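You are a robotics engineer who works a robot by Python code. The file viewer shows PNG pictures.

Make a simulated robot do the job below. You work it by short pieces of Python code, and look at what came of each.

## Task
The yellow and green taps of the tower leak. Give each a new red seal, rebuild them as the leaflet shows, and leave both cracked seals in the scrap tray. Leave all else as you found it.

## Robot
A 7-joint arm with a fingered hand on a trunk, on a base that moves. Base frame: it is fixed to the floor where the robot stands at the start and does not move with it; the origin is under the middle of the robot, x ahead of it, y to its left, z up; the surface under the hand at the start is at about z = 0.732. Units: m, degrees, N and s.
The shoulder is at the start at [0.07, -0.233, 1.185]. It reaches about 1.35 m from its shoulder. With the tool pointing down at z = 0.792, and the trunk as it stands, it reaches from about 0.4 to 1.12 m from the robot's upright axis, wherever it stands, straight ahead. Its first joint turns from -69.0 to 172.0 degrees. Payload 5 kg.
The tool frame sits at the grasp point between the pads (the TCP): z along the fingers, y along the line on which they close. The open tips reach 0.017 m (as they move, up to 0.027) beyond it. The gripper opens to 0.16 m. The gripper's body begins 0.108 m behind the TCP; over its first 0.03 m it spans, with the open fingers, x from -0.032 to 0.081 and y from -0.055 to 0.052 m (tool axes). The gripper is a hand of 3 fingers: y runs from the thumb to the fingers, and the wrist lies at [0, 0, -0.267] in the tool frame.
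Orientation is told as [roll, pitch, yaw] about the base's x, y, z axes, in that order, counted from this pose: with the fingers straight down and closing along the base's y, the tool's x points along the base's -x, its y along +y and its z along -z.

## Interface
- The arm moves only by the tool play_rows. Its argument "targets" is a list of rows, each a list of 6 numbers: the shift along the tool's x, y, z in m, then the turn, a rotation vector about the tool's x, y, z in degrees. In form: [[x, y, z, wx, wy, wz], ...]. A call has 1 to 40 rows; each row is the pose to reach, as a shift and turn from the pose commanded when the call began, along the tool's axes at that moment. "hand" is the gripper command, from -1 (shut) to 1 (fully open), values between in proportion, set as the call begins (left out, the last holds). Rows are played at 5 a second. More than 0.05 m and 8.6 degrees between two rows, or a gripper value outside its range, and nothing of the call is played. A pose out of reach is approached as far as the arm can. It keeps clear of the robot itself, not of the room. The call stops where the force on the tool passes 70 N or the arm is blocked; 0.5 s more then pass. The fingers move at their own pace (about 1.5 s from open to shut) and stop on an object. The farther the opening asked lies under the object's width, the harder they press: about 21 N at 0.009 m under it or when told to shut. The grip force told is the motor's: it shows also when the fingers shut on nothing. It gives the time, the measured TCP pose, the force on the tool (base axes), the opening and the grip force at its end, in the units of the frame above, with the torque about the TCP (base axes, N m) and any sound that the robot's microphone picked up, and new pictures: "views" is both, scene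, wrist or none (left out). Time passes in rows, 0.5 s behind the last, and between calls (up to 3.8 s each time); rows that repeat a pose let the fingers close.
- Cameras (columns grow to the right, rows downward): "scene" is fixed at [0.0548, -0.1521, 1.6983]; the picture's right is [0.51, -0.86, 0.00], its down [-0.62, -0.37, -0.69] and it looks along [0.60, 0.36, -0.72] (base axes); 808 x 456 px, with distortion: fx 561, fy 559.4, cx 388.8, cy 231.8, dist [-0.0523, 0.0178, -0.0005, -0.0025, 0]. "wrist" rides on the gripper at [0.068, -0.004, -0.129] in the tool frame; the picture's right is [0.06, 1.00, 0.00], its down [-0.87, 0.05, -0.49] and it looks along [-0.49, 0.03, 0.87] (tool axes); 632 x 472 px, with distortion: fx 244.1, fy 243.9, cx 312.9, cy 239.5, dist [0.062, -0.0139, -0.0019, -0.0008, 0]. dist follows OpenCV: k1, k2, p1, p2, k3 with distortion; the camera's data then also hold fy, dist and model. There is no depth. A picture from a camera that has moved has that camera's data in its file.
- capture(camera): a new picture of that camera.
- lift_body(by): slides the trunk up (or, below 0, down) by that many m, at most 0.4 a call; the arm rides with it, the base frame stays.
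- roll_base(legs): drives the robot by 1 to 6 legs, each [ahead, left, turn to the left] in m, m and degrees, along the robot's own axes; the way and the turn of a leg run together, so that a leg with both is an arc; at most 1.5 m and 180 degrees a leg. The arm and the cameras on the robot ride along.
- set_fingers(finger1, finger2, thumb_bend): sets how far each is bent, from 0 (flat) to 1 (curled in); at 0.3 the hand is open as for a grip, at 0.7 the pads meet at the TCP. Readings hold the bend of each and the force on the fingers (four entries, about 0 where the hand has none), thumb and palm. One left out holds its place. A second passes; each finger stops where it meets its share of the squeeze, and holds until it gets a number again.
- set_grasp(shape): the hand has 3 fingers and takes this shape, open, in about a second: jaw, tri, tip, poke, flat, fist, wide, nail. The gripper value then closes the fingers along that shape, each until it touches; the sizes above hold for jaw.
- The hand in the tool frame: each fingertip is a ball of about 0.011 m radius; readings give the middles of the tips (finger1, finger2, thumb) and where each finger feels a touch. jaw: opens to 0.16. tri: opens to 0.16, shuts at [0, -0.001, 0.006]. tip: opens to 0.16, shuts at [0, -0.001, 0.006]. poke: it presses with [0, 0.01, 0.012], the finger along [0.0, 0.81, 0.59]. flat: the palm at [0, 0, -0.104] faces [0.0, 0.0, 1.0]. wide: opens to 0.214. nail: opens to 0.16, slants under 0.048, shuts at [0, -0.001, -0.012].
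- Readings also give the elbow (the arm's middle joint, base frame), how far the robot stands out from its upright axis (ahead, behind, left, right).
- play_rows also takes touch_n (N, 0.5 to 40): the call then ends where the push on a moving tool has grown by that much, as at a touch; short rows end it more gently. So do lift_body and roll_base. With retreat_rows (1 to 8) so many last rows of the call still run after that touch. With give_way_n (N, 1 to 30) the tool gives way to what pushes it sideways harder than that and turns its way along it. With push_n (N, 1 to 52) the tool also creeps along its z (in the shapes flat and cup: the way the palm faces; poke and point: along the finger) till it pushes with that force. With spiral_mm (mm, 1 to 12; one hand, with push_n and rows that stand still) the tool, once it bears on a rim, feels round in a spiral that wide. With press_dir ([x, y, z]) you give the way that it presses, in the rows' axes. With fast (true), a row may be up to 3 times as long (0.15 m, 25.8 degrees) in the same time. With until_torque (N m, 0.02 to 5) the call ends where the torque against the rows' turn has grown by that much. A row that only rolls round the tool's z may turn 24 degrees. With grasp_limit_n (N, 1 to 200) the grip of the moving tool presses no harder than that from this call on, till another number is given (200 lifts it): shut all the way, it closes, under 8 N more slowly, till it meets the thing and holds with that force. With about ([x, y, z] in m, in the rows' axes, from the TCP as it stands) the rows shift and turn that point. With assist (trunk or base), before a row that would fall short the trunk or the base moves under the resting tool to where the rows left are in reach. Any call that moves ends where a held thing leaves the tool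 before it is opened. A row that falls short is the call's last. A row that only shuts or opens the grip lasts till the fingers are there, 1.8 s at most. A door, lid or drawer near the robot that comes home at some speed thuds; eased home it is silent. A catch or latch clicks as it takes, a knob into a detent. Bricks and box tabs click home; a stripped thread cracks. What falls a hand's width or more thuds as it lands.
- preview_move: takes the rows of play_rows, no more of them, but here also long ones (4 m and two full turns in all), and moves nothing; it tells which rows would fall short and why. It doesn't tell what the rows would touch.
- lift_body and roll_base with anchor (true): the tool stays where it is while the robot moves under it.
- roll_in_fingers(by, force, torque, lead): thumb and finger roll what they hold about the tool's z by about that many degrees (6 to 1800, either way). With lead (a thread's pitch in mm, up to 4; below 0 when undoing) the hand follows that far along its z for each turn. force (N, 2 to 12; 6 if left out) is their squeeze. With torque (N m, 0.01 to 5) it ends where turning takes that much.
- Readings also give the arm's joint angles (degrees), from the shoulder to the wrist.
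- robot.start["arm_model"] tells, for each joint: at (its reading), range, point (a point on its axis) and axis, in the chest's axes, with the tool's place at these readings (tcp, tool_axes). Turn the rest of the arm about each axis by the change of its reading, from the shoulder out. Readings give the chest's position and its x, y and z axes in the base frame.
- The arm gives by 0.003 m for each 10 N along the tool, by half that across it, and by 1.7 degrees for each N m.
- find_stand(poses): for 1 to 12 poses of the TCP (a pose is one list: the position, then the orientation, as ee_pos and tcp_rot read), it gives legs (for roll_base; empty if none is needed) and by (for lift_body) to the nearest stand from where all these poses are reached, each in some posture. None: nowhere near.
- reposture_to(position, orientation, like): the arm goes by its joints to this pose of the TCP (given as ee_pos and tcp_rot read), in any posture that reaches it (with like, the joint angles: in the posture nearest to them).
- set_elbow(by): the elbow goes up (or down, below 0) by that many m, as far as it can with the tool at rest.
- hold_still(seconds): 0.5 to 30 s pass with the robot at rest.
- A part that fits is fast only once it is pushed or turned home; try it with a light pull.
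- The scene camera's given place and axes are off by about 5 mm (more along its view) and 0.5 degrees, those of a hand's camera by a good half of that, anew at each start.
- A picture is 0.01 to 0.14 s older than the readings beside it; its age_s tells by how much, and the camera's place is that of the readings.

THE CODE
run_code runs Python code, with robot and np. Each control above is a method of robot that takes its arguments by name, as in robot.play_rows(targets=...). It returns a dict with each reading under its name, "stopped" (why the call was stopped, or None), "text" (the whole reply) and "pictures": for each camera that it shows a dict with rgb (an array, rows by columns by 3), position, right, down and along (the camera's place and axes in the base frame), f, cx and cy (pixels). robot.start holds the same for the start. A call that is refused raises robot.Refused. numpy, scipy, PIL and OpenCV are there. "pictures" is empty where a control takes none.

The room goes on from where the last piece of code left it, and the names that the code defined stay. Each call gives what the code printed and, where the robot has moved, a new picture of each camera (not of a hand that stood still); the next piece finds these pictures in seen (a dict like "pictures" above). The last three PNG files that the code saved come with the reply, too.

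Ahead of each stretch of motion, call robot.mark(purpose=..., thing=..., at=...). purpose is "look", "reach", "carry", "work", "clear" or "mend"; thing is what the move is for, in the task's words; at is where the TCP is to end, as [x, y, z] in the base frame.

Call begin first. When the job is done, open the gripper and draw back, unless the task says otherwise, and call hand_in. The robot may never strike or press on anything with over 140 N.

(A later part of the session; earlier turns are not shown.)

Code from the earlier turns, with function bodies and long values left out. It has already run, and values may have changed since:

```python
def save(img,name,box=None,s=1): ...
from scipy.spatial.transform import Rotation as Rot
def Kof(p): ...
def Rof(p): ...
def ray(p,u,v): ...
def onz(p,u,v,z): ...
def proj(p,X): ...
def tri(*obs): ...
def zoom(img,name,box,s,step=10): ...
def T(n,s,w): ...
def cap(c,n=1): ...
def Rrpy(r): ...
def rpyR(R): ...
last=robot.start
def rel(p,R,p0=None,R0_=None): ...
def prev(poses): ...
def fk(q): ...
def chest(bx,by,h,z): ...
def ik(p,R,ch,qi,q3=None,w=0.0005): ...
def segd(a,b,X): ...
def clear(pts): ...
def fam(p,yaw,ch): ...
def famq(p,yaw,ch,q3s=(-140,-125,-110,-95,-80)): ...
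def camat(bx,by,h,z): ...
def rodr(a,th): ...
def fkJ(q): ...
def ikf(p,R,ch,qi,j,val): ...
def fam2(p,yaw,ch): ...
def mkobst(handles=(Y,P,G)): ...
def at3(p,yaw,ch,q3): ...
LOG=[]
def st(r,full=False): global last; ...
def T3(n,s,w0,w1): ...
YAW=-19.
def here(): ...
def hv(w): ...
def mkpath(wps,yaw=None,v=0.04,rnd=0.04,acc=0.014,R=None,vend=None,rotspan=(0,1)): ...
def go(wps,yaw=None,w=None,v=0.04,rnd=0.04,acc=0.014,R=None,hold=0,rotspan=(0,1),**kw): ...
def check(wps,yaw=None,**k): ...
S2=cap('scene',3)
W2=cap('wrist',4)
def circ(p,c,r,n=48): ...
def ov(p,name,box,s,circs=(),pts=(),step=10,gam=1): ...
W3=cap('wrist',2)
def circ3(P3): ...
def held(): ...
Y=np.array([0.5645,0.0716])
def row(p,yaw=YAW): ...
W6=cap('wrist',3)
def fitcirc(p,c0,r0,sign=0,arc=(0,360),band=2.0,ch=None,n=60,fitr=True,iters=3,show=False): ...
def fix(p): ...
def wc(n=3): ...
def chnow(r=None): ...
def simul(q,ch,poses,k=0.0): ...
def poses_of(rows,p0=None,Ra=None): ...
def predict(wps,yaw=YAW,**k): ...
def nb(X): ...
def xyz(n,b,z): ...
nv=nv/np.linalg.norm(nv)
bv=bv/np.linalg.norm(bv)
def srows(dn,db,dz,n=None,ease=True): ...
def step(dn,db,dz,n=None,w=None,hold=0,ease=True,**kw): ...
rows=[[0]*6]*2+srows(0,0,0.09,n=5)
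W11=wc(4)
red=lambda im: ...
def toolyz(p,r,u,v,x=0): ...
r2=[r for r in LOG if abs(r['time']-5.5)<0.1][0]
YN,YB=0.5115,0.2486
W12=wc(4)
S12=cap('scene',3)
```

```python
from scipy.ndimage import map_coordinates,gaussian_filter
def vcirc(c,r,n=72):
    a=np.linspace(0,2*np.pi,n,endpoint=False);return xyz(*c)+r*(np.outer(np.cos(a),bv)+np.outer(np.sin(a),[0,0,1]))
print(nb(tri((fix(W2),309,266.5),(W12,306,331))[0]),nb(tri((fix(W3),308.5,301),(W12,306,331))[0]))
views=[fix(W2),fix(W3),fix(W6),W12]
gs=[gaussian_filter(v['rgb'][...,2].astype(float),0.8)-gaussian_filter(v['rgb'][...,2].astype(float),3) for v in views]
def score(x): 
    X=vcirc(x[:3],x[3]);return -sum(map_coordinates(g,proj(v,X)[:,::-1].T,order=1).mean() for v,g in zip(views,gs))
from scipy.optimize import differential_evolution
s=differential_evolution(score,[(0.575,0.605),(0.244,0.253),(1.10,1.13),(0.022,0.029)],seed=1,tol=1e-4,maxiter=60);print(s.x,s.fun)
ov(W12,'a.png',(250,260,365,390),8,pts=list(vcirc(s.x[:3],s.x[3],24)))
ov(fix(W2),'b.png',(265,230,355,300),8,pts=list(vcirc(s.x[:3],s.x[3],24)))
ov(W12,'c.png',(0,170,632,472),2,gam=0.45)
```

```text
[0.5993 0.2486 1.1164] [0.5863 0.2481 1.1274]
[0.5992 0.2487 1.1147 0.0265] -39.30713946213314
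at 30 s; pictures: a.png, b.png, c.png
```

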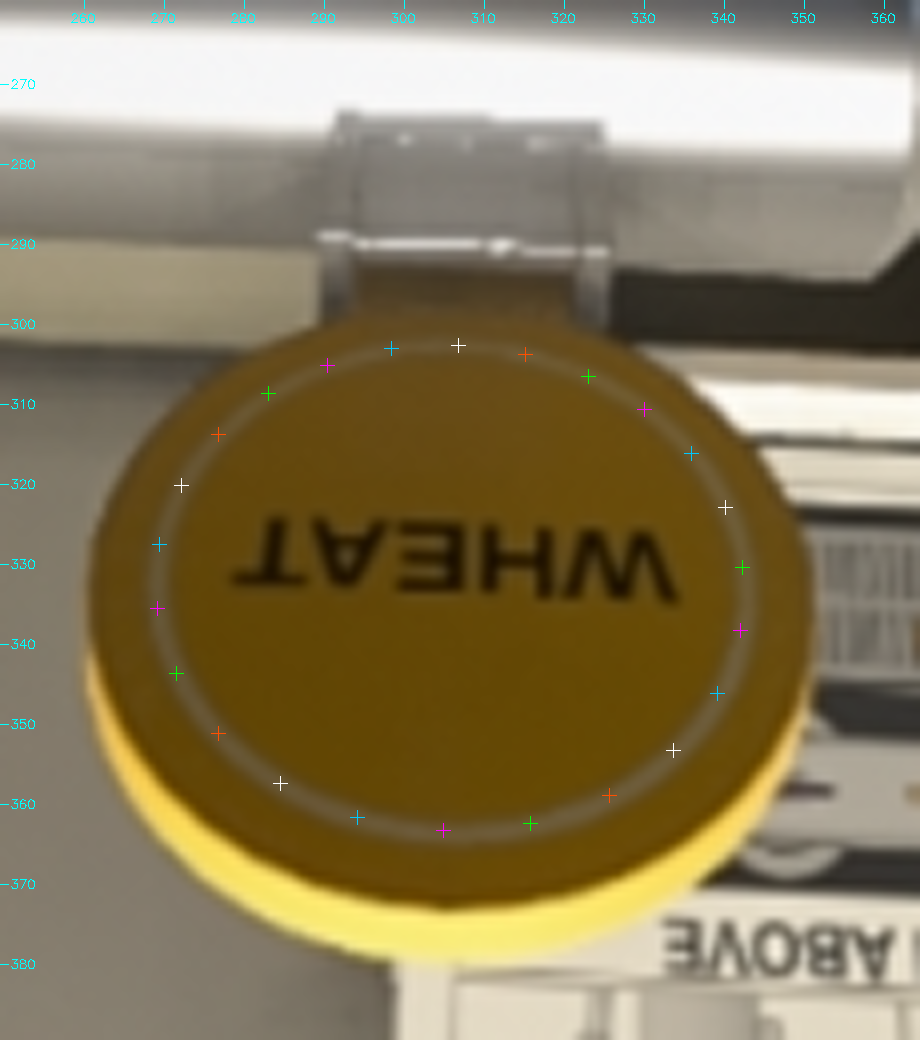

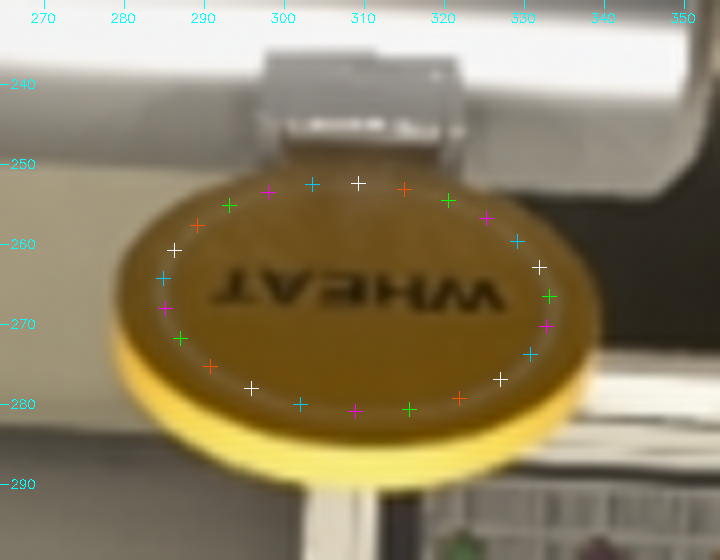

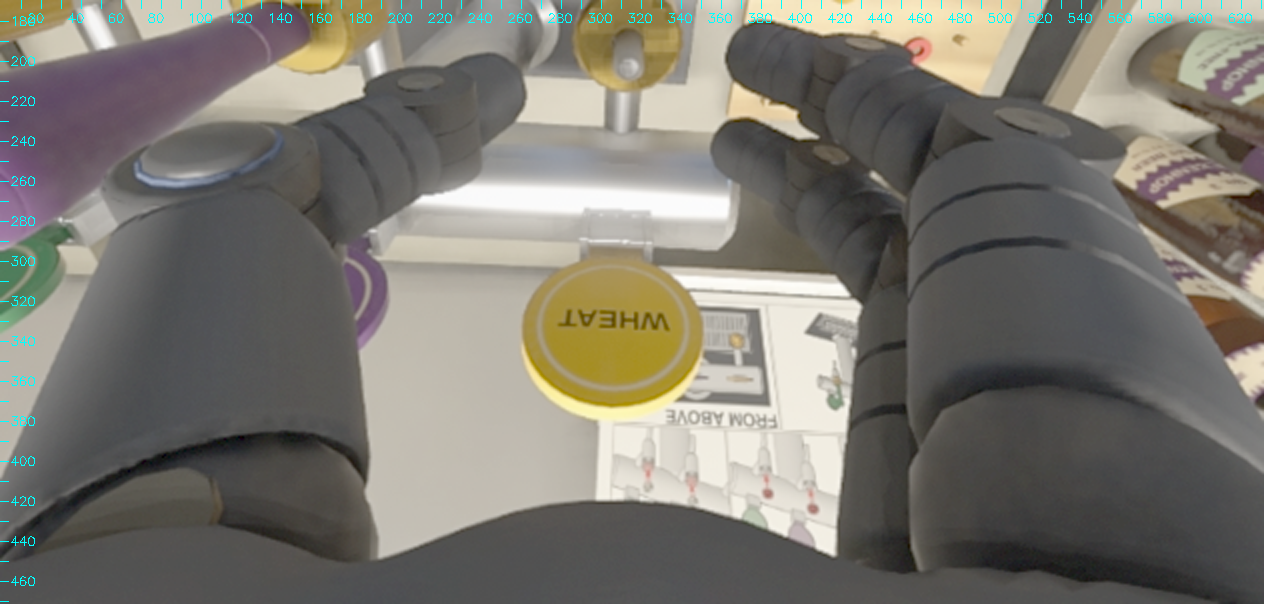

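```python
CMD=[xyz(0.5115,0.2486,1.1115),Rrpy([0.1,0.05,-19.0])]
def meas(): return np.array(last['ee_pos']),Rrpy(last['tcp_rot'])
def here(): return CMD[0].copy(),CMD[1].copy()
def st(r,full=False):
    global last
    last=r; LOG.append(r)
    p,R=meas()
    print('t',r['time'],'stop:',r['stopped'],'| nbz',nb(p),'cmd',nb(CMD[0]),'rot',r['tcp_rot'],'F',r['contact_force'],'T',r['torque'],'w',r['gripper_width'],'g',r['finger_force'])
    ex={k:v for k,v in r.items() if k not in robot.start and not k.startswith('stopped') and not k.startswith('joints allow')}
    print('   q',r['joint angles'],'ff',r['finger forces'],ex if ex else '')
    if full: print(r['text'])
    return r
def play(rows,full=False,**kw):
    rows=[[float(x) for x in r_] for r_ in rows]
    r=robot.play_rows(targets=rows,**kw); ps=poses_of(rows); 
    pm=np.array(r['ee_pos']);Rm=Rrpy(r['tcp_rot'])
    if r['stopped'] or 'push_n' in kw or 'give_way_n' in kw:
        best=None;prev=here()
        for q in ps:
            rv=Rot.from_matrix(prev[1].T@q[1]).as_rotvec()
            for t in np.linspace(0,1,21):
                pp=prev[0]+t*(q[0]-prev[0]);RR=prev[1]@Rot.from_rotvec(rv*t).as_matrix()
                d=np.linalg.norm(pp-pm)+0.05*Rot.from_matrix(RR.T@Rm).magnitude()
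                if best is None or d<best[0]: best=(d,pp,RR)
            prev=q
        CMD[0],CMD[1]=best[1],best[2]
        if 'push_n' in kw: CMD[0][2]=pm[2]
        if 'spiral_mm' in kw or 'give_way_n' in kw: CMD[0]=pm
    else: CMD[0],CMD[1]=ps[-1]
    return st(r,full)
def go(wps,yaw=None,w=None,v=0.04,rnd=0.04,acc=0.014,R=None,hold=0,rotspan=(0,1),**kw):
    rows=mkpath(wps,yaw,v,rnd,acc,R,rotspan=rotspan); rows+= [rows[-1]]*hold
    if w is not None: kw['hand']=hv(w)
    return play(rows,**kw)
def step(dn,db,dz,n=None,w=None,hold=0,ease=True,**kw):
    rows=srows(dn,db,dz,n,ease);rows+=[rows[-1]]*hold
    if w is not None: kw['hand']=hv(w)
    return play(rows,**kw)
def held():
    c,rr=circ3(last['fingertips']);p,R=meas();o=p+R@[c[0],c[1],0.0055]
    print('tips centre',c,'r %.4f'%(rr-0.011),'nbz',nb(o),last['fingertips'],last.get('touch'));return o
def turn(deg,dz=0,per=20,**kw):
    n=int(np.ceil(abs(deg)/per));return play([[0,0,-dz*i/n,0,0,deg*i/n] for i in range(1,n+1)],**kw)
r=go([xyz(YN,YB-0.0015,1.053)],YAW,v=0.025,acc=0.01,hold=1)
r=play([[0]*6]*2,hand=-1);held()
W13=wc(2);S13=cap('scene',2)
```

```text
t 31.1 stop: None | nbz [0.5131 0.248  1.0515] cmd [0.5115 0.2471 1.053 ] rot [-0.1, 0.1, -19.0] F [0.0, 0.2, 0.4] T [0.02, -0.01, 0.0] w 0.0567 g 0.1
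   q [133.3, 22.3, -108.3, 127.8, -64.4, 30.8, 105.2] ff [0.0, 0.0, 0.0, 0.1, 0.0, 0.1] 
t 32.8 stop: None | nbz [0.5131 0.2477 1.0513] cmd [0.5115 0.2471 1.053 ] rot [0.2, 0.1, -19.0] F [0.0, -0.7, 0.2] T [0.03, -0.01, 0.04] w 0.0334 g 14.4
   q [133.3, 22.4, -108.3, 127.8, -64.3, 30.8, 105.3] ff [5.7, 4.8, 0.0, 0.1, 12.1, 0.0] {'mean force': [0.2, -0.22, -0.08], 'touch': [[0.0115, 0.0201, 0.0063], [-0.009, 0.0179, 0.0056], [0.0016, -0.0188, 0.0049]]}
tips centre [0.0015 0.0008] r 0.0187 nbz [0.5116 0.2485 1.0458] [[0.015, 0.0272, 0.0066], [-0.0161, 0.0247, 0.0059], [-0.0003, -0.0288, 0.005]] [[0.0115, 0.0201, 0.0063], [-0.009, 0.0179, 0.0056], [0.0016, -0.0188, 0.0049]]
at 33 s; pictures: scene, wrist
```

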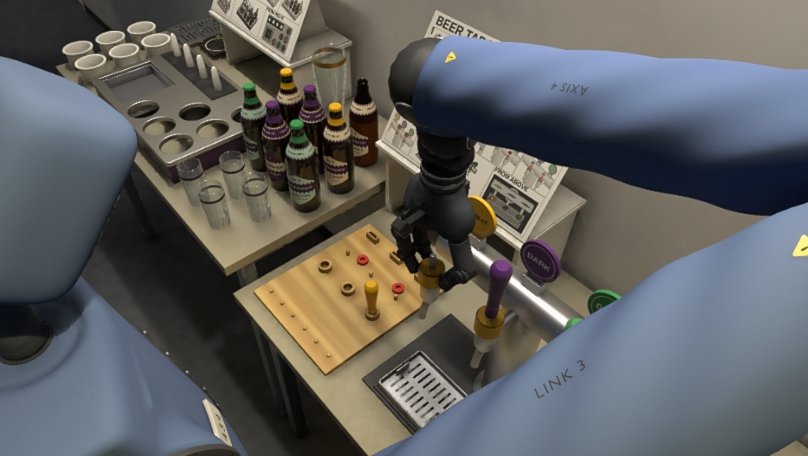

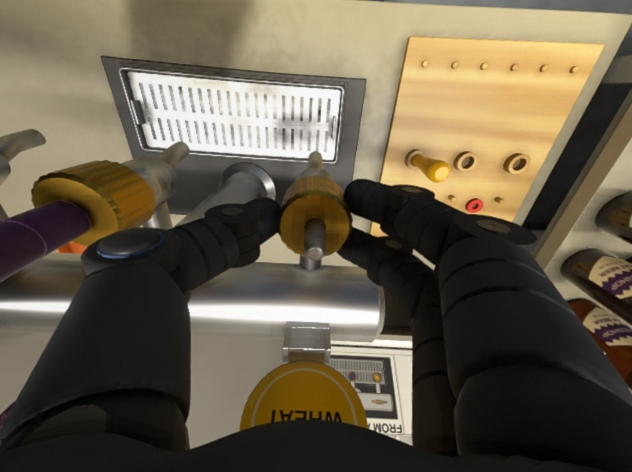

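```python
def turn(deg,dz=0,per=15,a=(0,0),hold=0,**kw):
    n=int(np.ceil(abs(deg)/per));a=np.array([a[0],a[1],0.]);rows=[]
    for i in range(1,n+1):
        Rz=Rot.from_euler('z',deg*i/n,degrees=True).as_matrix();s=a-Rz@a
        rows.append([s[0],s[1],-dz*i/n,0,0,deg*i/n])
    return play(rows+[rows[-1]]*hold,**kw)
robot.mark(purpose='work',thing='unscrew the brass bonnet of the yellow tap',at=list(xyz(YN,YB,1.056)))
A=(0.0012,0.001)
r=turn(-45,0.0005,per=9,a=A,full=True);held()
W14=wc(2);S14=cap('scene',2)
save(np.hstack([W13['rgb'][160:275,260:375],W14['rgb'][160:275,260:375]]),'a.png',s=6)
save(np.hstack([S13['rgb'][235:305,400:470],S14['rgb'][235:305,400:470]]),'b.png',s=9)
```

```text
t 34.3 stop: None | nbz [0.5144 0.2488 1.0528] cmd [0.5119 0.2482 1.0535] rot [0.1, 0.3, 25.5] F [5.5, -3.6, -2.1] T [-0.05, -0.01, -0.19] w 0.0327 g 21.7
   q [135.4, 21.5, -110.7, 127.7, -61.6, 31.4, 61.2] ff [8.1, 11.0, 0.1, 0.0, 20.2, 0.1] {'touch': [[0.0113, 0.0188, 0.0052], [-0.0109, 0.0168, 0.0066], [0.0004, -0.019, 0.0041]]}
time: 34.3
ee_pos: [0.567, 0.071, 1.0528]
tcp_rot: [0.1, 0.3, 25.5]
contact_force: [5.5, -3.6, -2.1]
torque: [-0.05, -0.01, -0.19]
gripper_width: 0.0327
finger_force: 21.7
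shape: tip
bend: [0.62, 0.64, 0.62]
finger forces: [8.1, 11.0, 0.1, 0.0, 20.2, 0.1]
fingertips: [[0.0149, 0.0259, 0.0057], [-0.0151, 0.0239, 0.0057], [-0.0004, -0.0281, 0.0039]]
touch: [[0.0113, 0.0188, 0.0052], [-0.0109, 0.0168, 0.0066], [0.0004, -0.019, 0.0041]]
joint angles: [135.4, 21.5, -110.7, 127.7, -61.6, 31.4, 61.2]
elbow: [0.3561, -0.2849, 1.5541]
joints allow a turn about the tool's z of: [110.0, -230.0]
trunk travel left (down, up): [-0.575, 0.365]
robot x, y, heading: [0.0658, 0.2486, -19.6]
stands out: [0.602, 0.28, 0.28, 0.498]
chest position: [0.0685, 0.2484, 1.1838]
chest axes: [[0.9415, -0.3371, -0.0043], [0.3371, 0.9415, 0.0025], [0.0032, -0.0038, 1.0]]
tips centre [0.0015 0.0005] r 0.0177 nbz [0.5129 0.2481 1.0473] [[0.0149, 0.0259, 0.0057], [-0.0151, 0.0239, 0.0057], [-0.0004, -0.0281, 0.0039]] [[0.0113, 0.0188, 0.0052], [-0.0109, 0.0168, 0.0066], [0.0004, -0.019, 0.0041]]
at 34 s; pictures: scene, wrist, a.png, b.png
```

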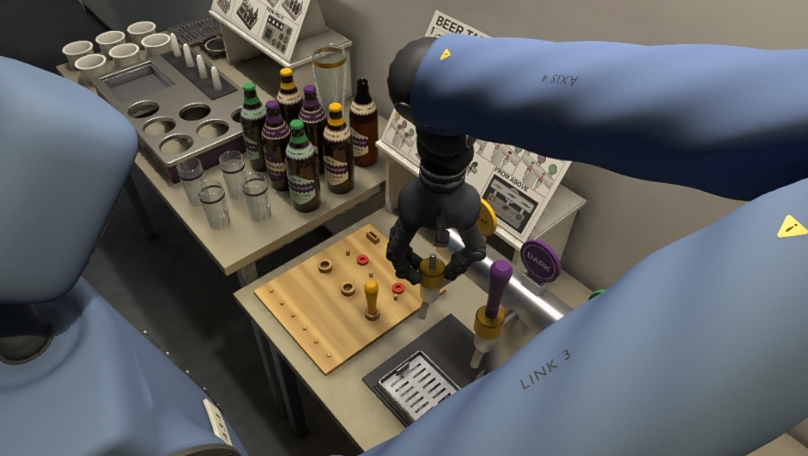

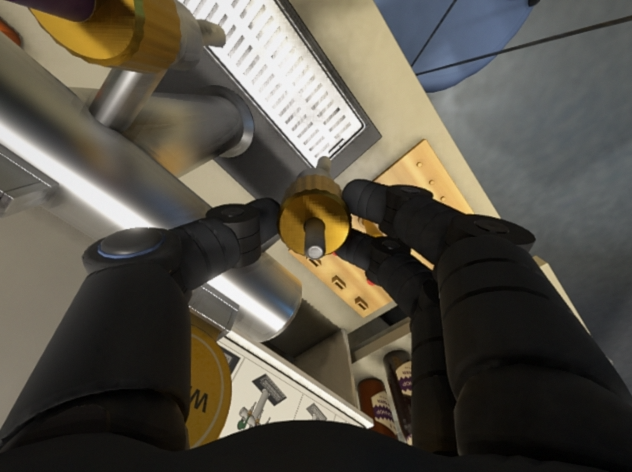

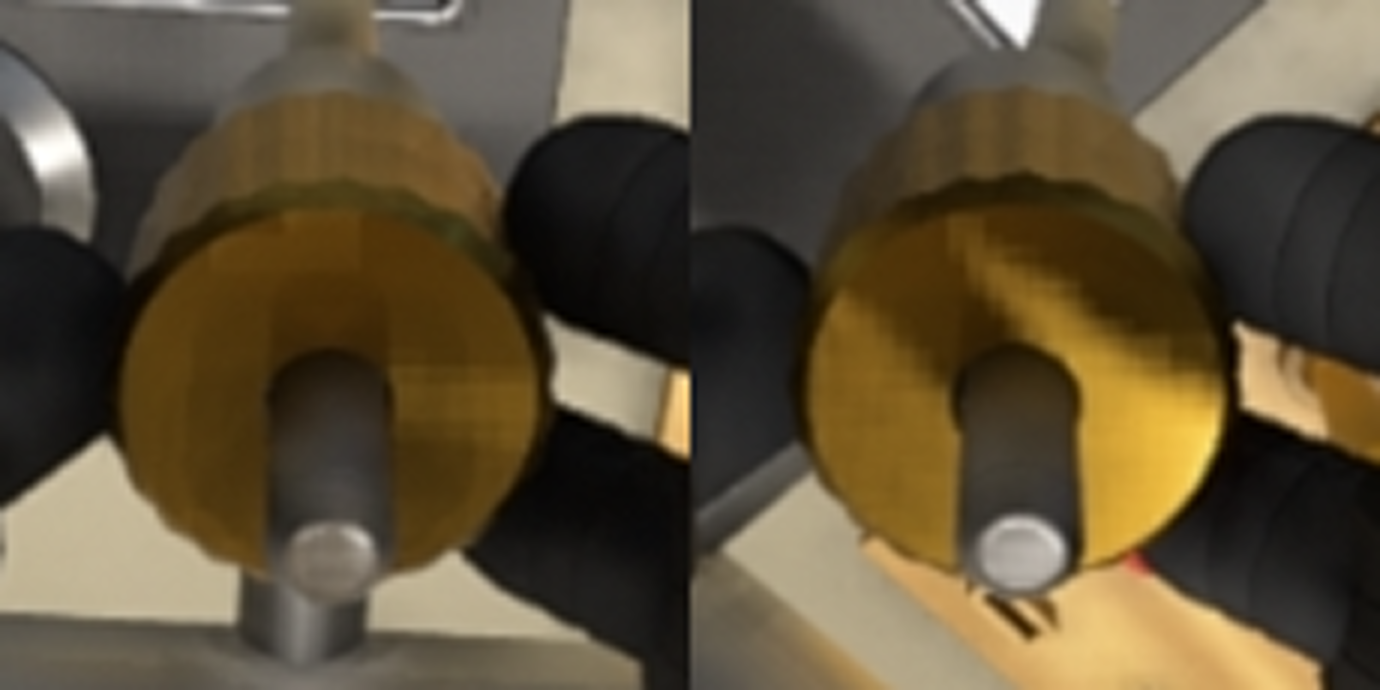

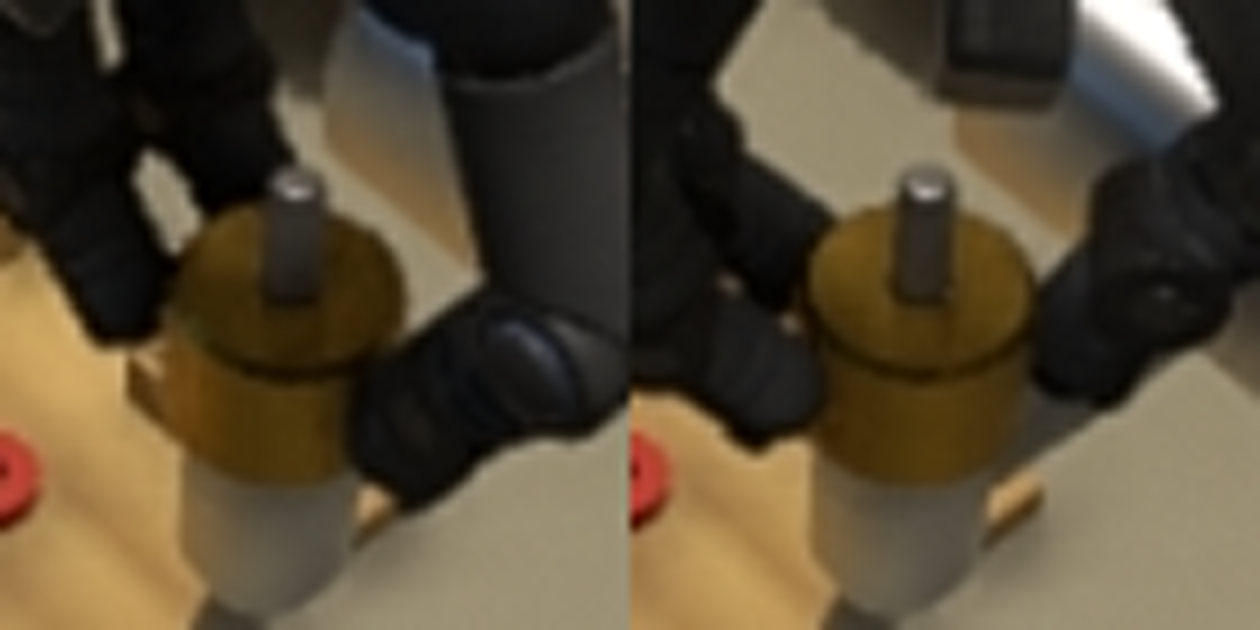

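```python
def turn(deg,dz=0,per=15,a=(0,0),hold=0,sh=(0,0),**kw):
    n=int(np.ceil(abs(deg)/per));a=np.array([a[0],a[1],0.]);rows=[];s0=here()[1].T@xyz(sh[0],sh[1],0)
    for i in range(1,n+1):
        Rz=Rot.from_euler('z',deg*i/n,degrees=True).as_matrix();s=a-Rz@a+s0*min(1,i/2)
        rows.append([s[0],s[1],-dz*i/n,0,0,deg*i/n])
    return play(rows+[rows[-1]]*hold,**kw)
try:
    r=turn(-135,0.0012,per=15,a=A,sh=(0.001,0),until_torque=0.5)
except robot.Refused as e:
    print(e)
held()
W15=wc(2);S15=cap('scene',2)
save(np.hstack([W13['rgb'][160:275,260:375],W15['rgb'][160:275,260:375]]),'a.png',s=6)
save(np.hstack([S13['rgb'][235:305,400:470],S15['rgb'][235:305,400:470]]),'b.png',s=9)
```

```text
t 36.5 stop: None | nbz [0.5104 0.2519 1.0537] cmd [0.5101 0.2491 1.0547] rot [0.0, -0.1, 161.4] F [-5.6, 2.3, -3.5] T [-0.01, 0.0, -0.04] w 0.0327 g 21.7
   q [141.2, 19.1, -117.7, 128.4, -53.1, 32.5, -73.0] ff [8.6, 11.0, 0.0, 0.1, 17.4, 0.0] {'touch': [[0.011, 0.0208, 0.0057], [-0.0123, 0.0168, 0.0061], [-0.0002, -0.0181, 0.004]]}
tips centre [0.0015 0.0009] r 0.0174 nbz [0.5119 0.251  1.0482] [[0.0149, 0.0259, 0.0057], [-0.0151, 0.0239, 0.0057], [0.0005, -0.0275, 0.0036]] [[0.011, 0.0208, 0.0057], [-0.0123, 0.0168, 0.0061], [-0.0002, -0.0181, 0.004]]
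at 36 s; pictures: scene, wrist, a.png, b.png
```

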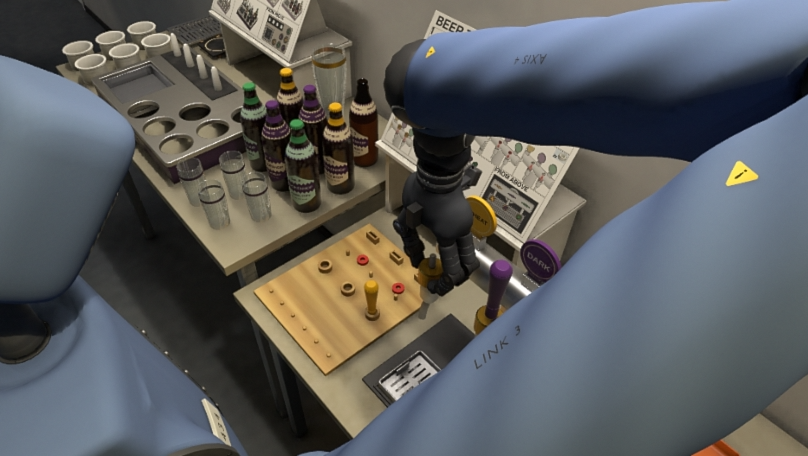

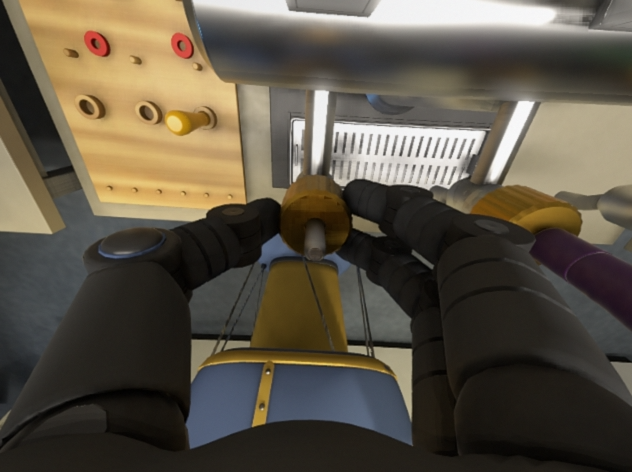

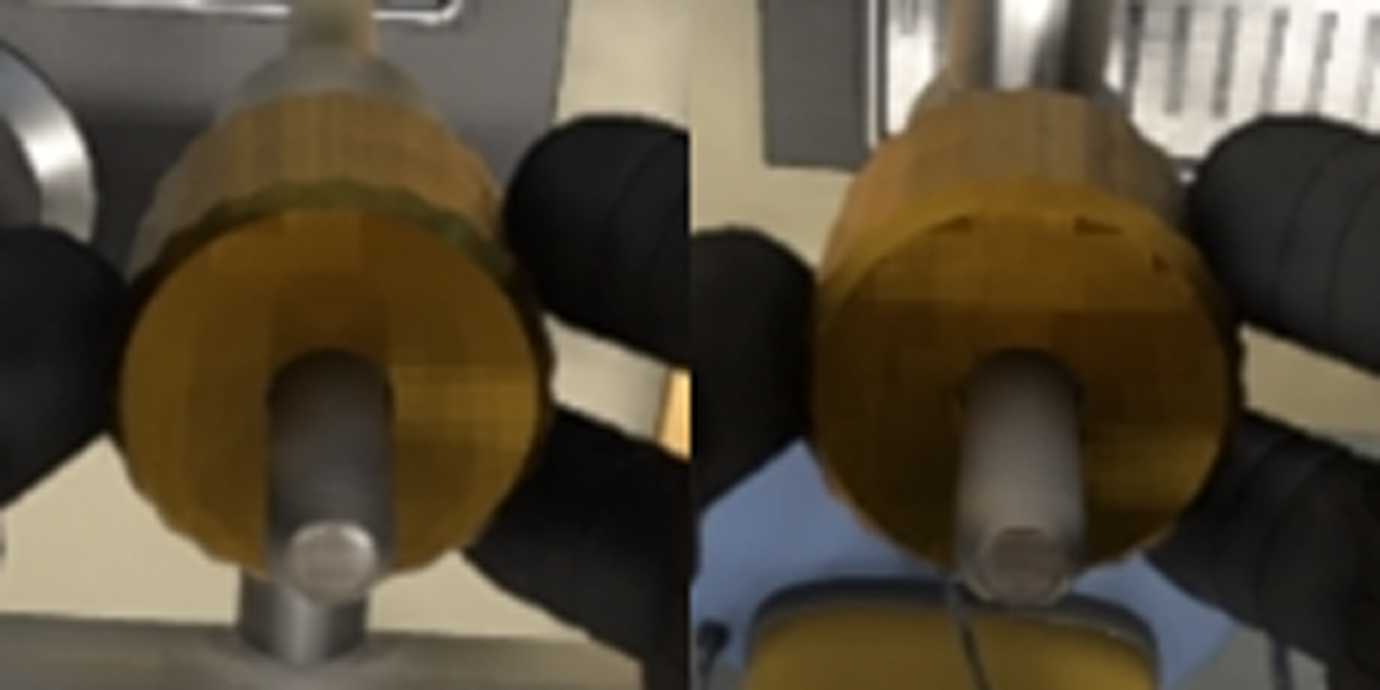

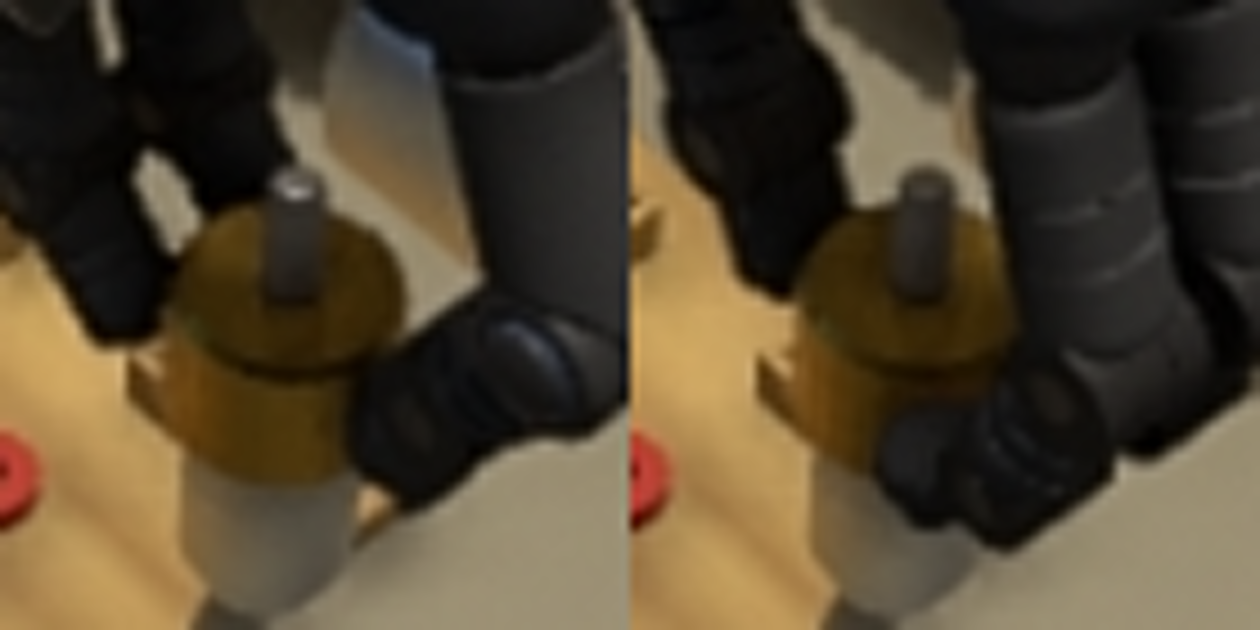

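```python
r=turn(-92,0.0008,per=16,a=A,sh=(-0.0008,0),until_torque=0.5,hold=2);held()
W16=wc(2);S16=cap('scene',2)
save(np.hstack([W13['rgb'][160:275,260:375],W16['rgb'][160:275,260:375]]),'a.png',s=6)
save(np.hstack([S13['rgb'][235:305,400:470],S16['rgb'][235:305,400:470]]),'b.png',s=9)
```

```text
t 38.1 stop: None | nbz [0.5105 0.247  1.0536] cmd [0.5095 0.2469 1.0555] rot [-0.1, 0.0, -106.6] F [-3.1, -5.2, -2.9] T [-0.06, -0.04, -0.06] w 0.0327 g 20.9
   q [145.6, 17.1, -122.9, 128.6, -46.8, 33.4, -164.2] ff [8.5, 11.2, 0.0, 0.0, 17.7, 0.0] {'mean force': [-3.87, -5.03, -3.06], 'touch': [[0.011, 0.0193, 0.0057], [-0.0117, 0.0164, 0.0063], [-0.0003, -0.0173, 0.0037]]}
tips centre [0.0015 0.0009] r 0.0174 nbz [0.5113 0.2486 1.0481] [[0.0149, 0.0259, 0.0057], [-0.0151, 0.0239, 0.0057], [0.0005, -0.0275, 0.0036]] [[0.011, 0.0193, 0.0057], [-0.0117, 0.0164, 0.0063], [-0.0003, -0.0173, 0.0037]]
at 38 s; pictures: scene, wrist, a.png, b.png
```

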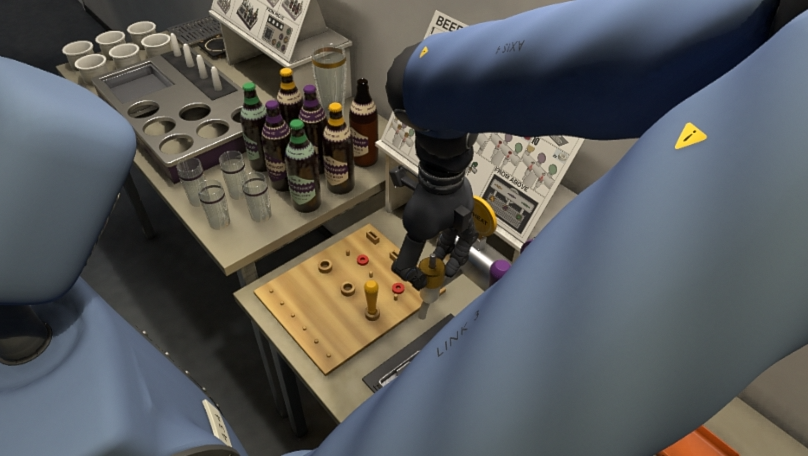

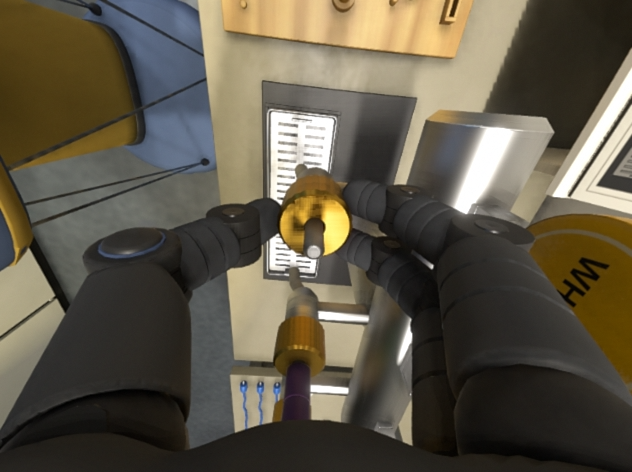

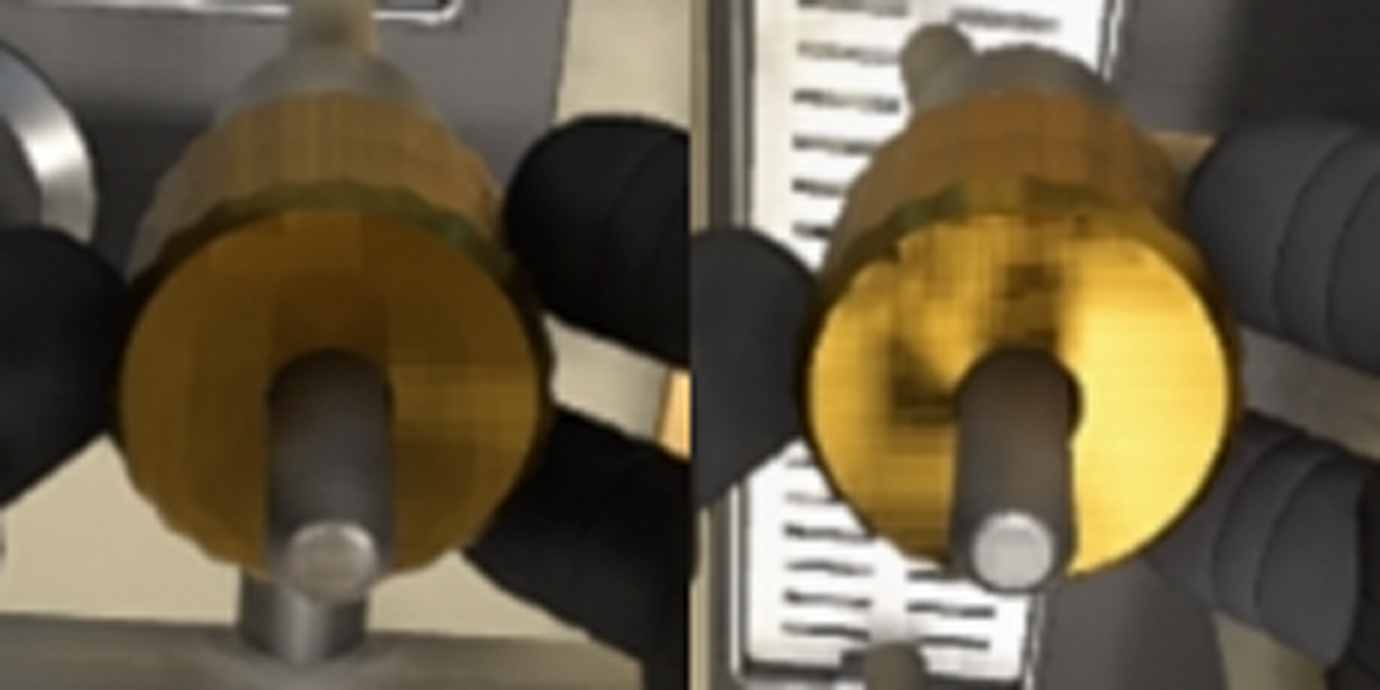

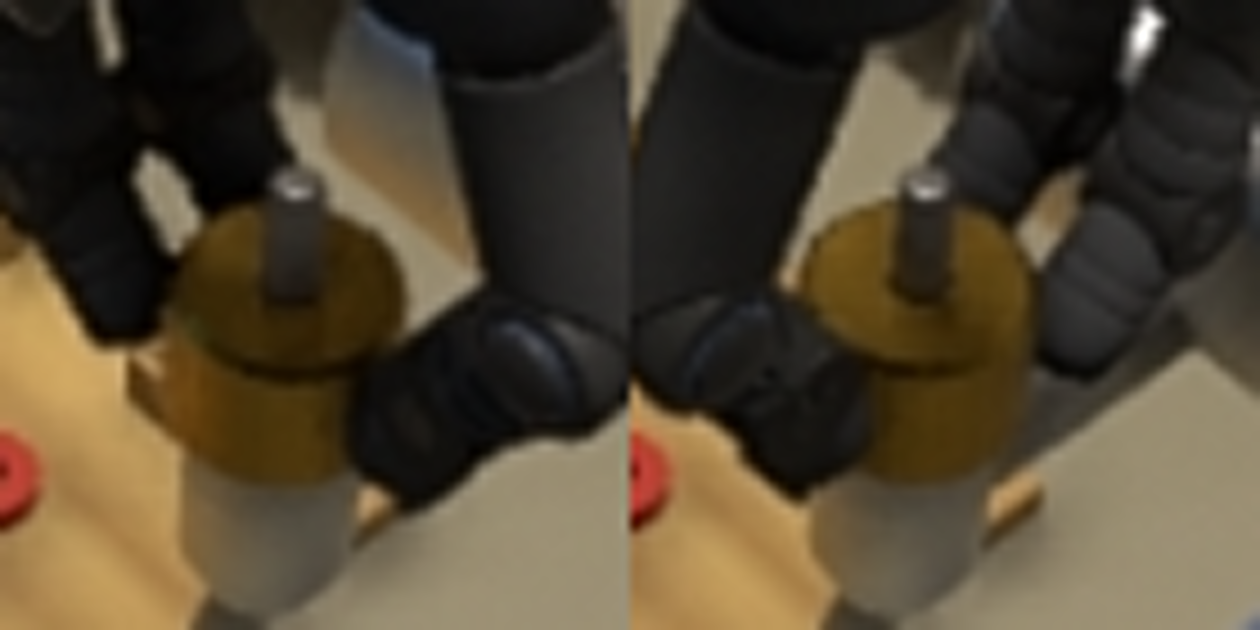

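```python
def relief(k=0.00015):
    F=np.array(last.get('mean force',last['contact_force']));return float(F@nv*k),float(F@bv*k)
dn,db=relief();print(dn,db)
s0=here()[1].T@xyz(dn,db,0)
r=play([[s0[0],s0[1],-0.0015*i,0,0,0] for i in range(1,7)],touch_n=6,full=True);held()
W17=wc(2);S17=cap('scene',2)
save(np.hstack([S13['rgb'][235:305,400:470],S17['rgb'][235:305,400:470]]),'b.png',s=9)
```

```text
-0.00030841550246198335 -0.0009006277687486226
t 39.2 stop: stopped in row 3: the force on the tool changed by as much as was asked; the commanded pose now lies on the row's line, as far along as the tool got | nbz [0.5104 0.2468 1.0535] cmd [0.5095 0.2469 1.0555] rot [-0.1, 0.1, -106.6] F [0.0, -2.0, -0.7] T [0.0, -0.05, -0.04] w 0.0327 g 21.3
   q [145.6, 17.2, -122.9, 128.8, -46.8, 33.2, -164.2] ff [10.2, 10.6, 0.1, 0.1, 16.7, 0.0] {'touch': [[0.0109, 0.0202, 0.0058], [-0.0119, 0.0168, 0.0053], [0.0009, -0.0175, 0.0037]]}
time: 39.2
ee_pos: [0.5625, 0.0704, 1.0535]
tcp_rot: [-0.1, 0.1, -106.6]
contact_force: [0.0, -2.0, -0.7]
torque: [0.0, -0.05, -0.04]
gripper_width: 0.0327
finger_force: 21.3
shape: tip
bend: [0.62, 0.63, 0.62]
finger forces: [10.2, 10.6, 0.1, 0.1, 16.7, 0.0]
fingertips: [[0.0149, 0.0259, 0.0057], [-0.0151, 0.0239, 0.0057], [0.0005, -0.0275, 0.0036]]
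touch: [[0.0109, 0.0202, 0.0058], [-0.0119, 0.0168, 0.0053], [0.0009, -0.0175, 0.0037]]
joint angles: [145.6, 17.2, -122.9, 128.8, -46.8, 33.2, -164.2]
elbow: [0.3105, -0.2289, 1.6226]
joints allow a turn about the tool's z of: [340.0, -10.0]
trunk travel left (down, up): [-0.575, 0.365]
robot x, y, heading: [0.0658, 0.2486, -19.6]
stands out: [0.606, 0.28, 0.28, 0.468]
chest position: [0.0668, 0.2478, 1.1857]
chest axes: [[0.9415, -0.337, -0.0037], [0.337, 0.9415, 0.0026], [0.0026, -0.0037, 1.0]]
stopped in row 3: the force on the tool changed by as much as was asked; the commanded pose now lies on the row's line, as far along as the tool got
tips centre [0.0015 0.0009] r 0.0174 nbz [0.5112 0.2483 1.048 ] [[0.0149, 0.0259, 0.0057], [-0.0151, 0.0239, 0.0057], [0.0005, -0.0275, 0.0036]] [[0.0109, 0.0202, 0.0058], [-0.0119, 0.0168, 0.0053], [0.0009, -0.0175, 0.0037]]
at 39 s; pictures: scene, wrist, b.png
```

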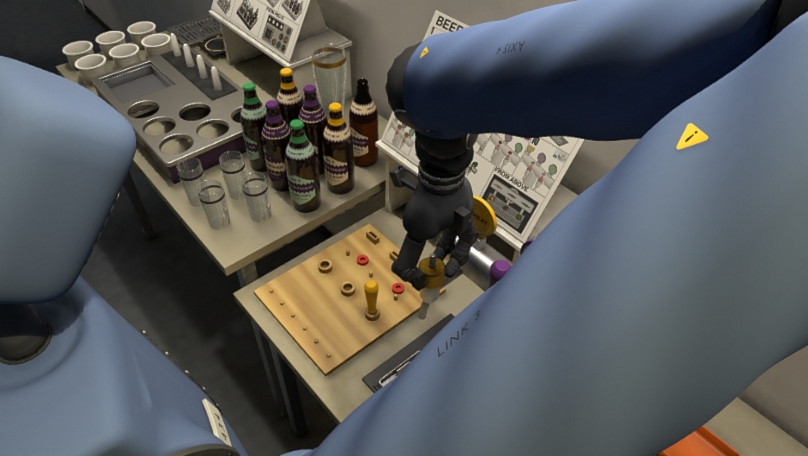

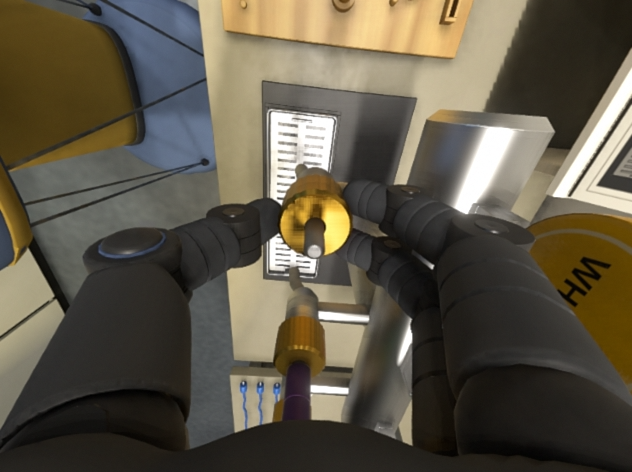

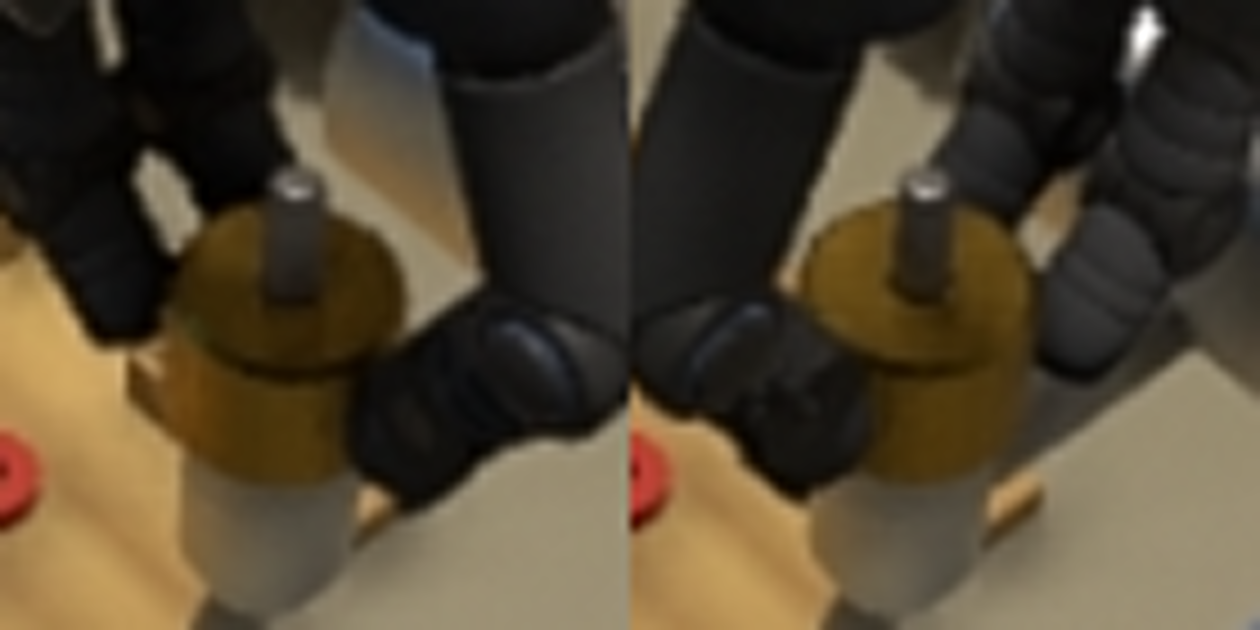

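```python
CMD[0]=xyz(0.5095,0.2462,1.0537)
def yawnow(): return rpyR(here()[1])[2]
def spin_to(deg,pos,per=22,lead=0,hold=0,**kw):
    p,R=here();d=R.T@(np.array(pos)-p);n=int(np.ceil(abs(deg)/per))
    rows=[[0]*6]*lead+[[*(d*i/n),0,0,deg*i/n] for i in range(1,n+1)]
    return play(rows+[rows[-1]]*hold,**kw)
def tcp_for(n,b,z,yaw,a): 
    return xyz(n,b,z)-Rrpy([0,0,yaw])@np.array([a[0],a[1],0])
YN,YB=0.5114,0.2485
r=spin_to(325,tcp_for(YN-0.0007,YB-0.0005,1.0545,yawnow()-325,(0,0.0012)),lead=2,hand=hv(0.05))
r=play([[0]*6]*2,hand=-1);o=held()
c,_=circ3(last['fingertips']);A=(float(c[0]),float(c[1]))
r=turn(-160,0.002,per=18,a=A,until_torque=0.5,hold=2);held()
```

```text
t 44.0 stop: None | nbz [0.5106 0.2486 1.0548] cmd [0.5097 0.2473 1.0545] rot [0.0, 0.2, -72.2] F [-0.1, -0.3, -0.8] T [0.01, 0.0, -0.05] w 0.0502 g 0.0
   q [131.6, 22.8, -105.8, 127.9, -66.8, 30.5, 158.6] ff [0.1, 0.0, 0.0, 0.0, 0.1, 0.0] 
t 45.5 stop: None | nbz [0.51   0.2487 1.0546] cmd [0.5097 0.2473 1.0545] rot [0.0, 0.0, -71.8] F [-1.5, -0.7, 0.0] T [0.0, -0.02, -0.03] w 0.0329 g 14.5
   q [131.6, 22.8, -105.8, 127.9, -66.8, 30.5, 158.2] ff [5.9, 5.0, 0.1, 0.0, 12.6, 0.1] {'mean force': [-0.12, -0.1, 0.14], 'touch': [[0.0104, 0.018, 0.0058], [-0.0111, 0.0188, 0.0055], [-0.0001, -0.0186, 0.0052]]}
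tips centre [0.0006 0.0007] r 0.0176 nbz [0.5103 0.2495 1.0491] [[0.0145, 0.0257, 0.0063], [-0.0147, 0.0249, 0.0059], [0.0, -0.0279, 0.0043]] [[0.0104, 0.018, 0.0058], [-0.0111, 0.0188, 0.0055], [-0.0001, -0.0186, 0.0052]]
t 47.9 stop: None | nbz [0.5128 0.2485 1.0553] cmd [0.5105 0.2489 1.0565] rot [-0.1, 0.2, 88.4] F [2.4, -5.4, 0.6] T [-0.03, -0.05, -0.03] w 0.0326 g 21.2
   q [138.2, 20.4, -113.7, 128.0, -58.1, 32.0, -0.9] ff [10.6, 7.7, 0.1, 0.0, 20.1, 0.0] {'mean force': [2.34, -5.07, 0.06], 'touch': [[0.0123, 0.018, 0.0061], [-0.0106, 0.0184, 0.0054], [0.0002, -0.0191, 0.0044]]}
tips centre [-0.0006  0.0003] r 0.0172 nbz [0.5124 0.249  1.0498] [[0.0147, 0.024, 0.0058], [-0.0146, 0.0248, 0.005], [0.0, -0.0279, 0.0043]] [[0.0123, 0.018, 0.0061], [-0.0106, 0.0184, 0.0054], [0.0002, -0.0191, 0.0044]]
at 48 s; pictures: scene, wrist
```

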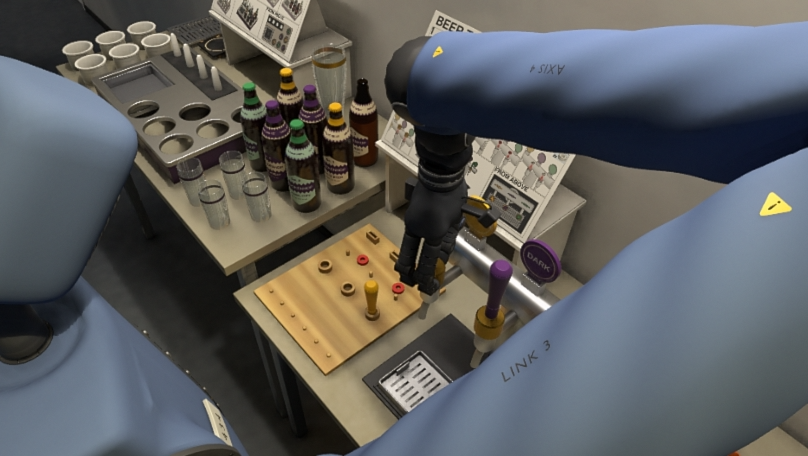

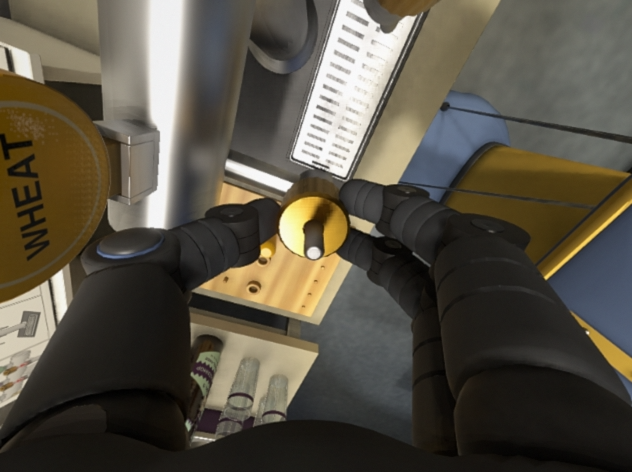

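```python
dn,db=relief();s0=here()[1].T@xyz(dn,db,0)
r=play([[s0[0],s0[1],-0.002*i,0,0,0] for i in range(1,6)],touch_n=6);held()
```

```text
t 49.0 stop: stopped in row 3: the force on the tool changed by as much as was asked; the commanded pose now lies on the row's line, as far along as the tool got | nbz [0.5129 0.2485 1.0554] cmd [0.5105 0.2489 1.0565] rot [0.0, 0.2, 88.5] F [1.7, -3.5, -0.1] T [-0.04, -0.01, 0.04] w 0.0327 g 21.4
   q [138.1, 20.5, -113.6, 128.0, -58.2, 32.0, -1.1] ff [10.2, 8.6, 0.1, 0.1, 19.1, 0.1] {'touch': [[0.0118, 0.0178, 0.0064], [-0.0109, 0.0181, 0.0049], [0.0003, -0.0184, 0.0039]]}
tips centre [-0.0006  0.0003] r 0.0172 nbz [0.5125 0.249  1.0499] [[0.0147, 0.024, 0.0058], [-0.0146, 0.0248, 0.005], [0.0, -0.0279, 0.0043]] [[0.0118, 0.0178, 0.0064], [-0.0109, 0.0181, 0.0049], [0.0003, -0.0184, 0.0039]]
at 49 s; pictures: scene, wrist
```

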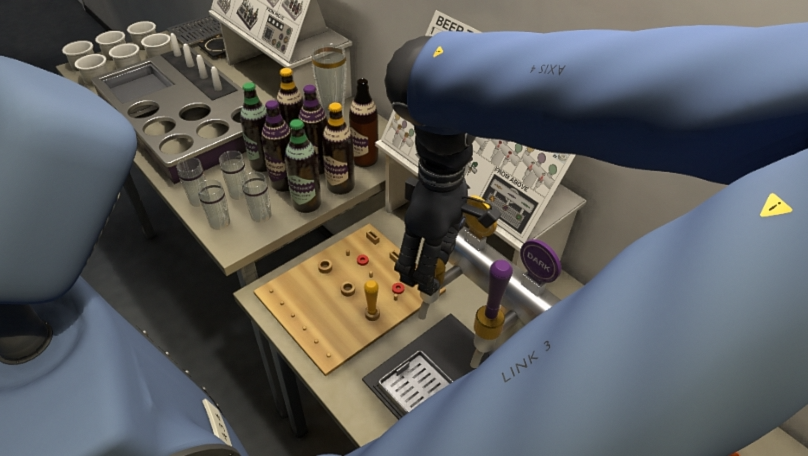

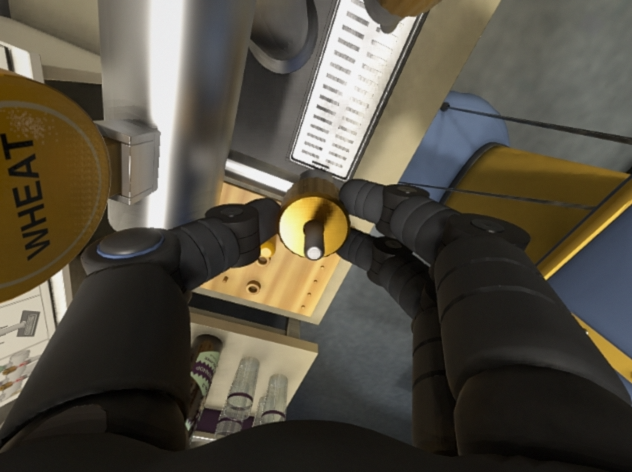

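```python
CMD[0]=xyz(0.5109,0.2484,1.0562)
def turnp(deg,pitch=0.002,pull=0.0,per=18,a=(0,0),hold=2,sh=(0,0),**kw):
    n=int(np.ceil(abs(deg)/per));a=np.array([a[0],a[1],0.]);rows=[];s0=here()[1].T@xyz(sh[0],sh[1],pull)
    for i in range(1,n+1):
        Rz=Rot.from_euler('z',deg*i/n,degrees=True).as_matrix();s=a-Rz@a+s0*min(1,i/2)
        rows.append([s[0],s[1],s[2]+pitch*deg/360*i/n,0,0,deg*i/n])
    return play(rows+[rows[-1]]*hold,**kw)
r=turnp(-164,pull=0.002,a=(-0.0003,0.0005),sh=(0,0),until_torque=0.5);held()
W18=wc(2);S18=cap('scene',2)
save(np.hstack([S16['rgb'][235:305,400:470],S18['rgb'][235:305,400:470]]),'b.png',s=9)
```

```text
t 51.5 stop: None | nbz [0.5111 0.2485 1.057 ] cmd [0.5098 0.2488 1.0591] rot [-0.2, 0.0, -107.8] F [-0.7, 2.4, -12.9] T [0.03, -0.02, 0.0] w 0.0323 g 20.9
   q [145.5, 17.4, -122.4, 128.4, -47.4, 33.9, -163.2] ff [9.4, 8.2, 0.0, 0.1, 17.8, 0.1] {'mean force': [-1.09, 1.56, -12.02], 'touch': [[0.0114, 0.0175, 0.0061], [-0.0116, 0.0182, 0.006], [-0.0006, -0.0185, 0.0049]]}
tips centre [0.0004 0.0006] r 0.0179 nbz [0.5118 0.2489 1.0515] [[0.0157, 0.0252, 0.0063], [-0.0154, 0.0249, 0.0054], [0.0007, -0.0283, 0.0044]] [[0.0114, 0.0175, 0.0061], [-0.0116, 0.0182, 0.006], [-0.0006, -0.0185, 0.0049]]
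at 52 s; pictures: scene, wrist, b.png
```

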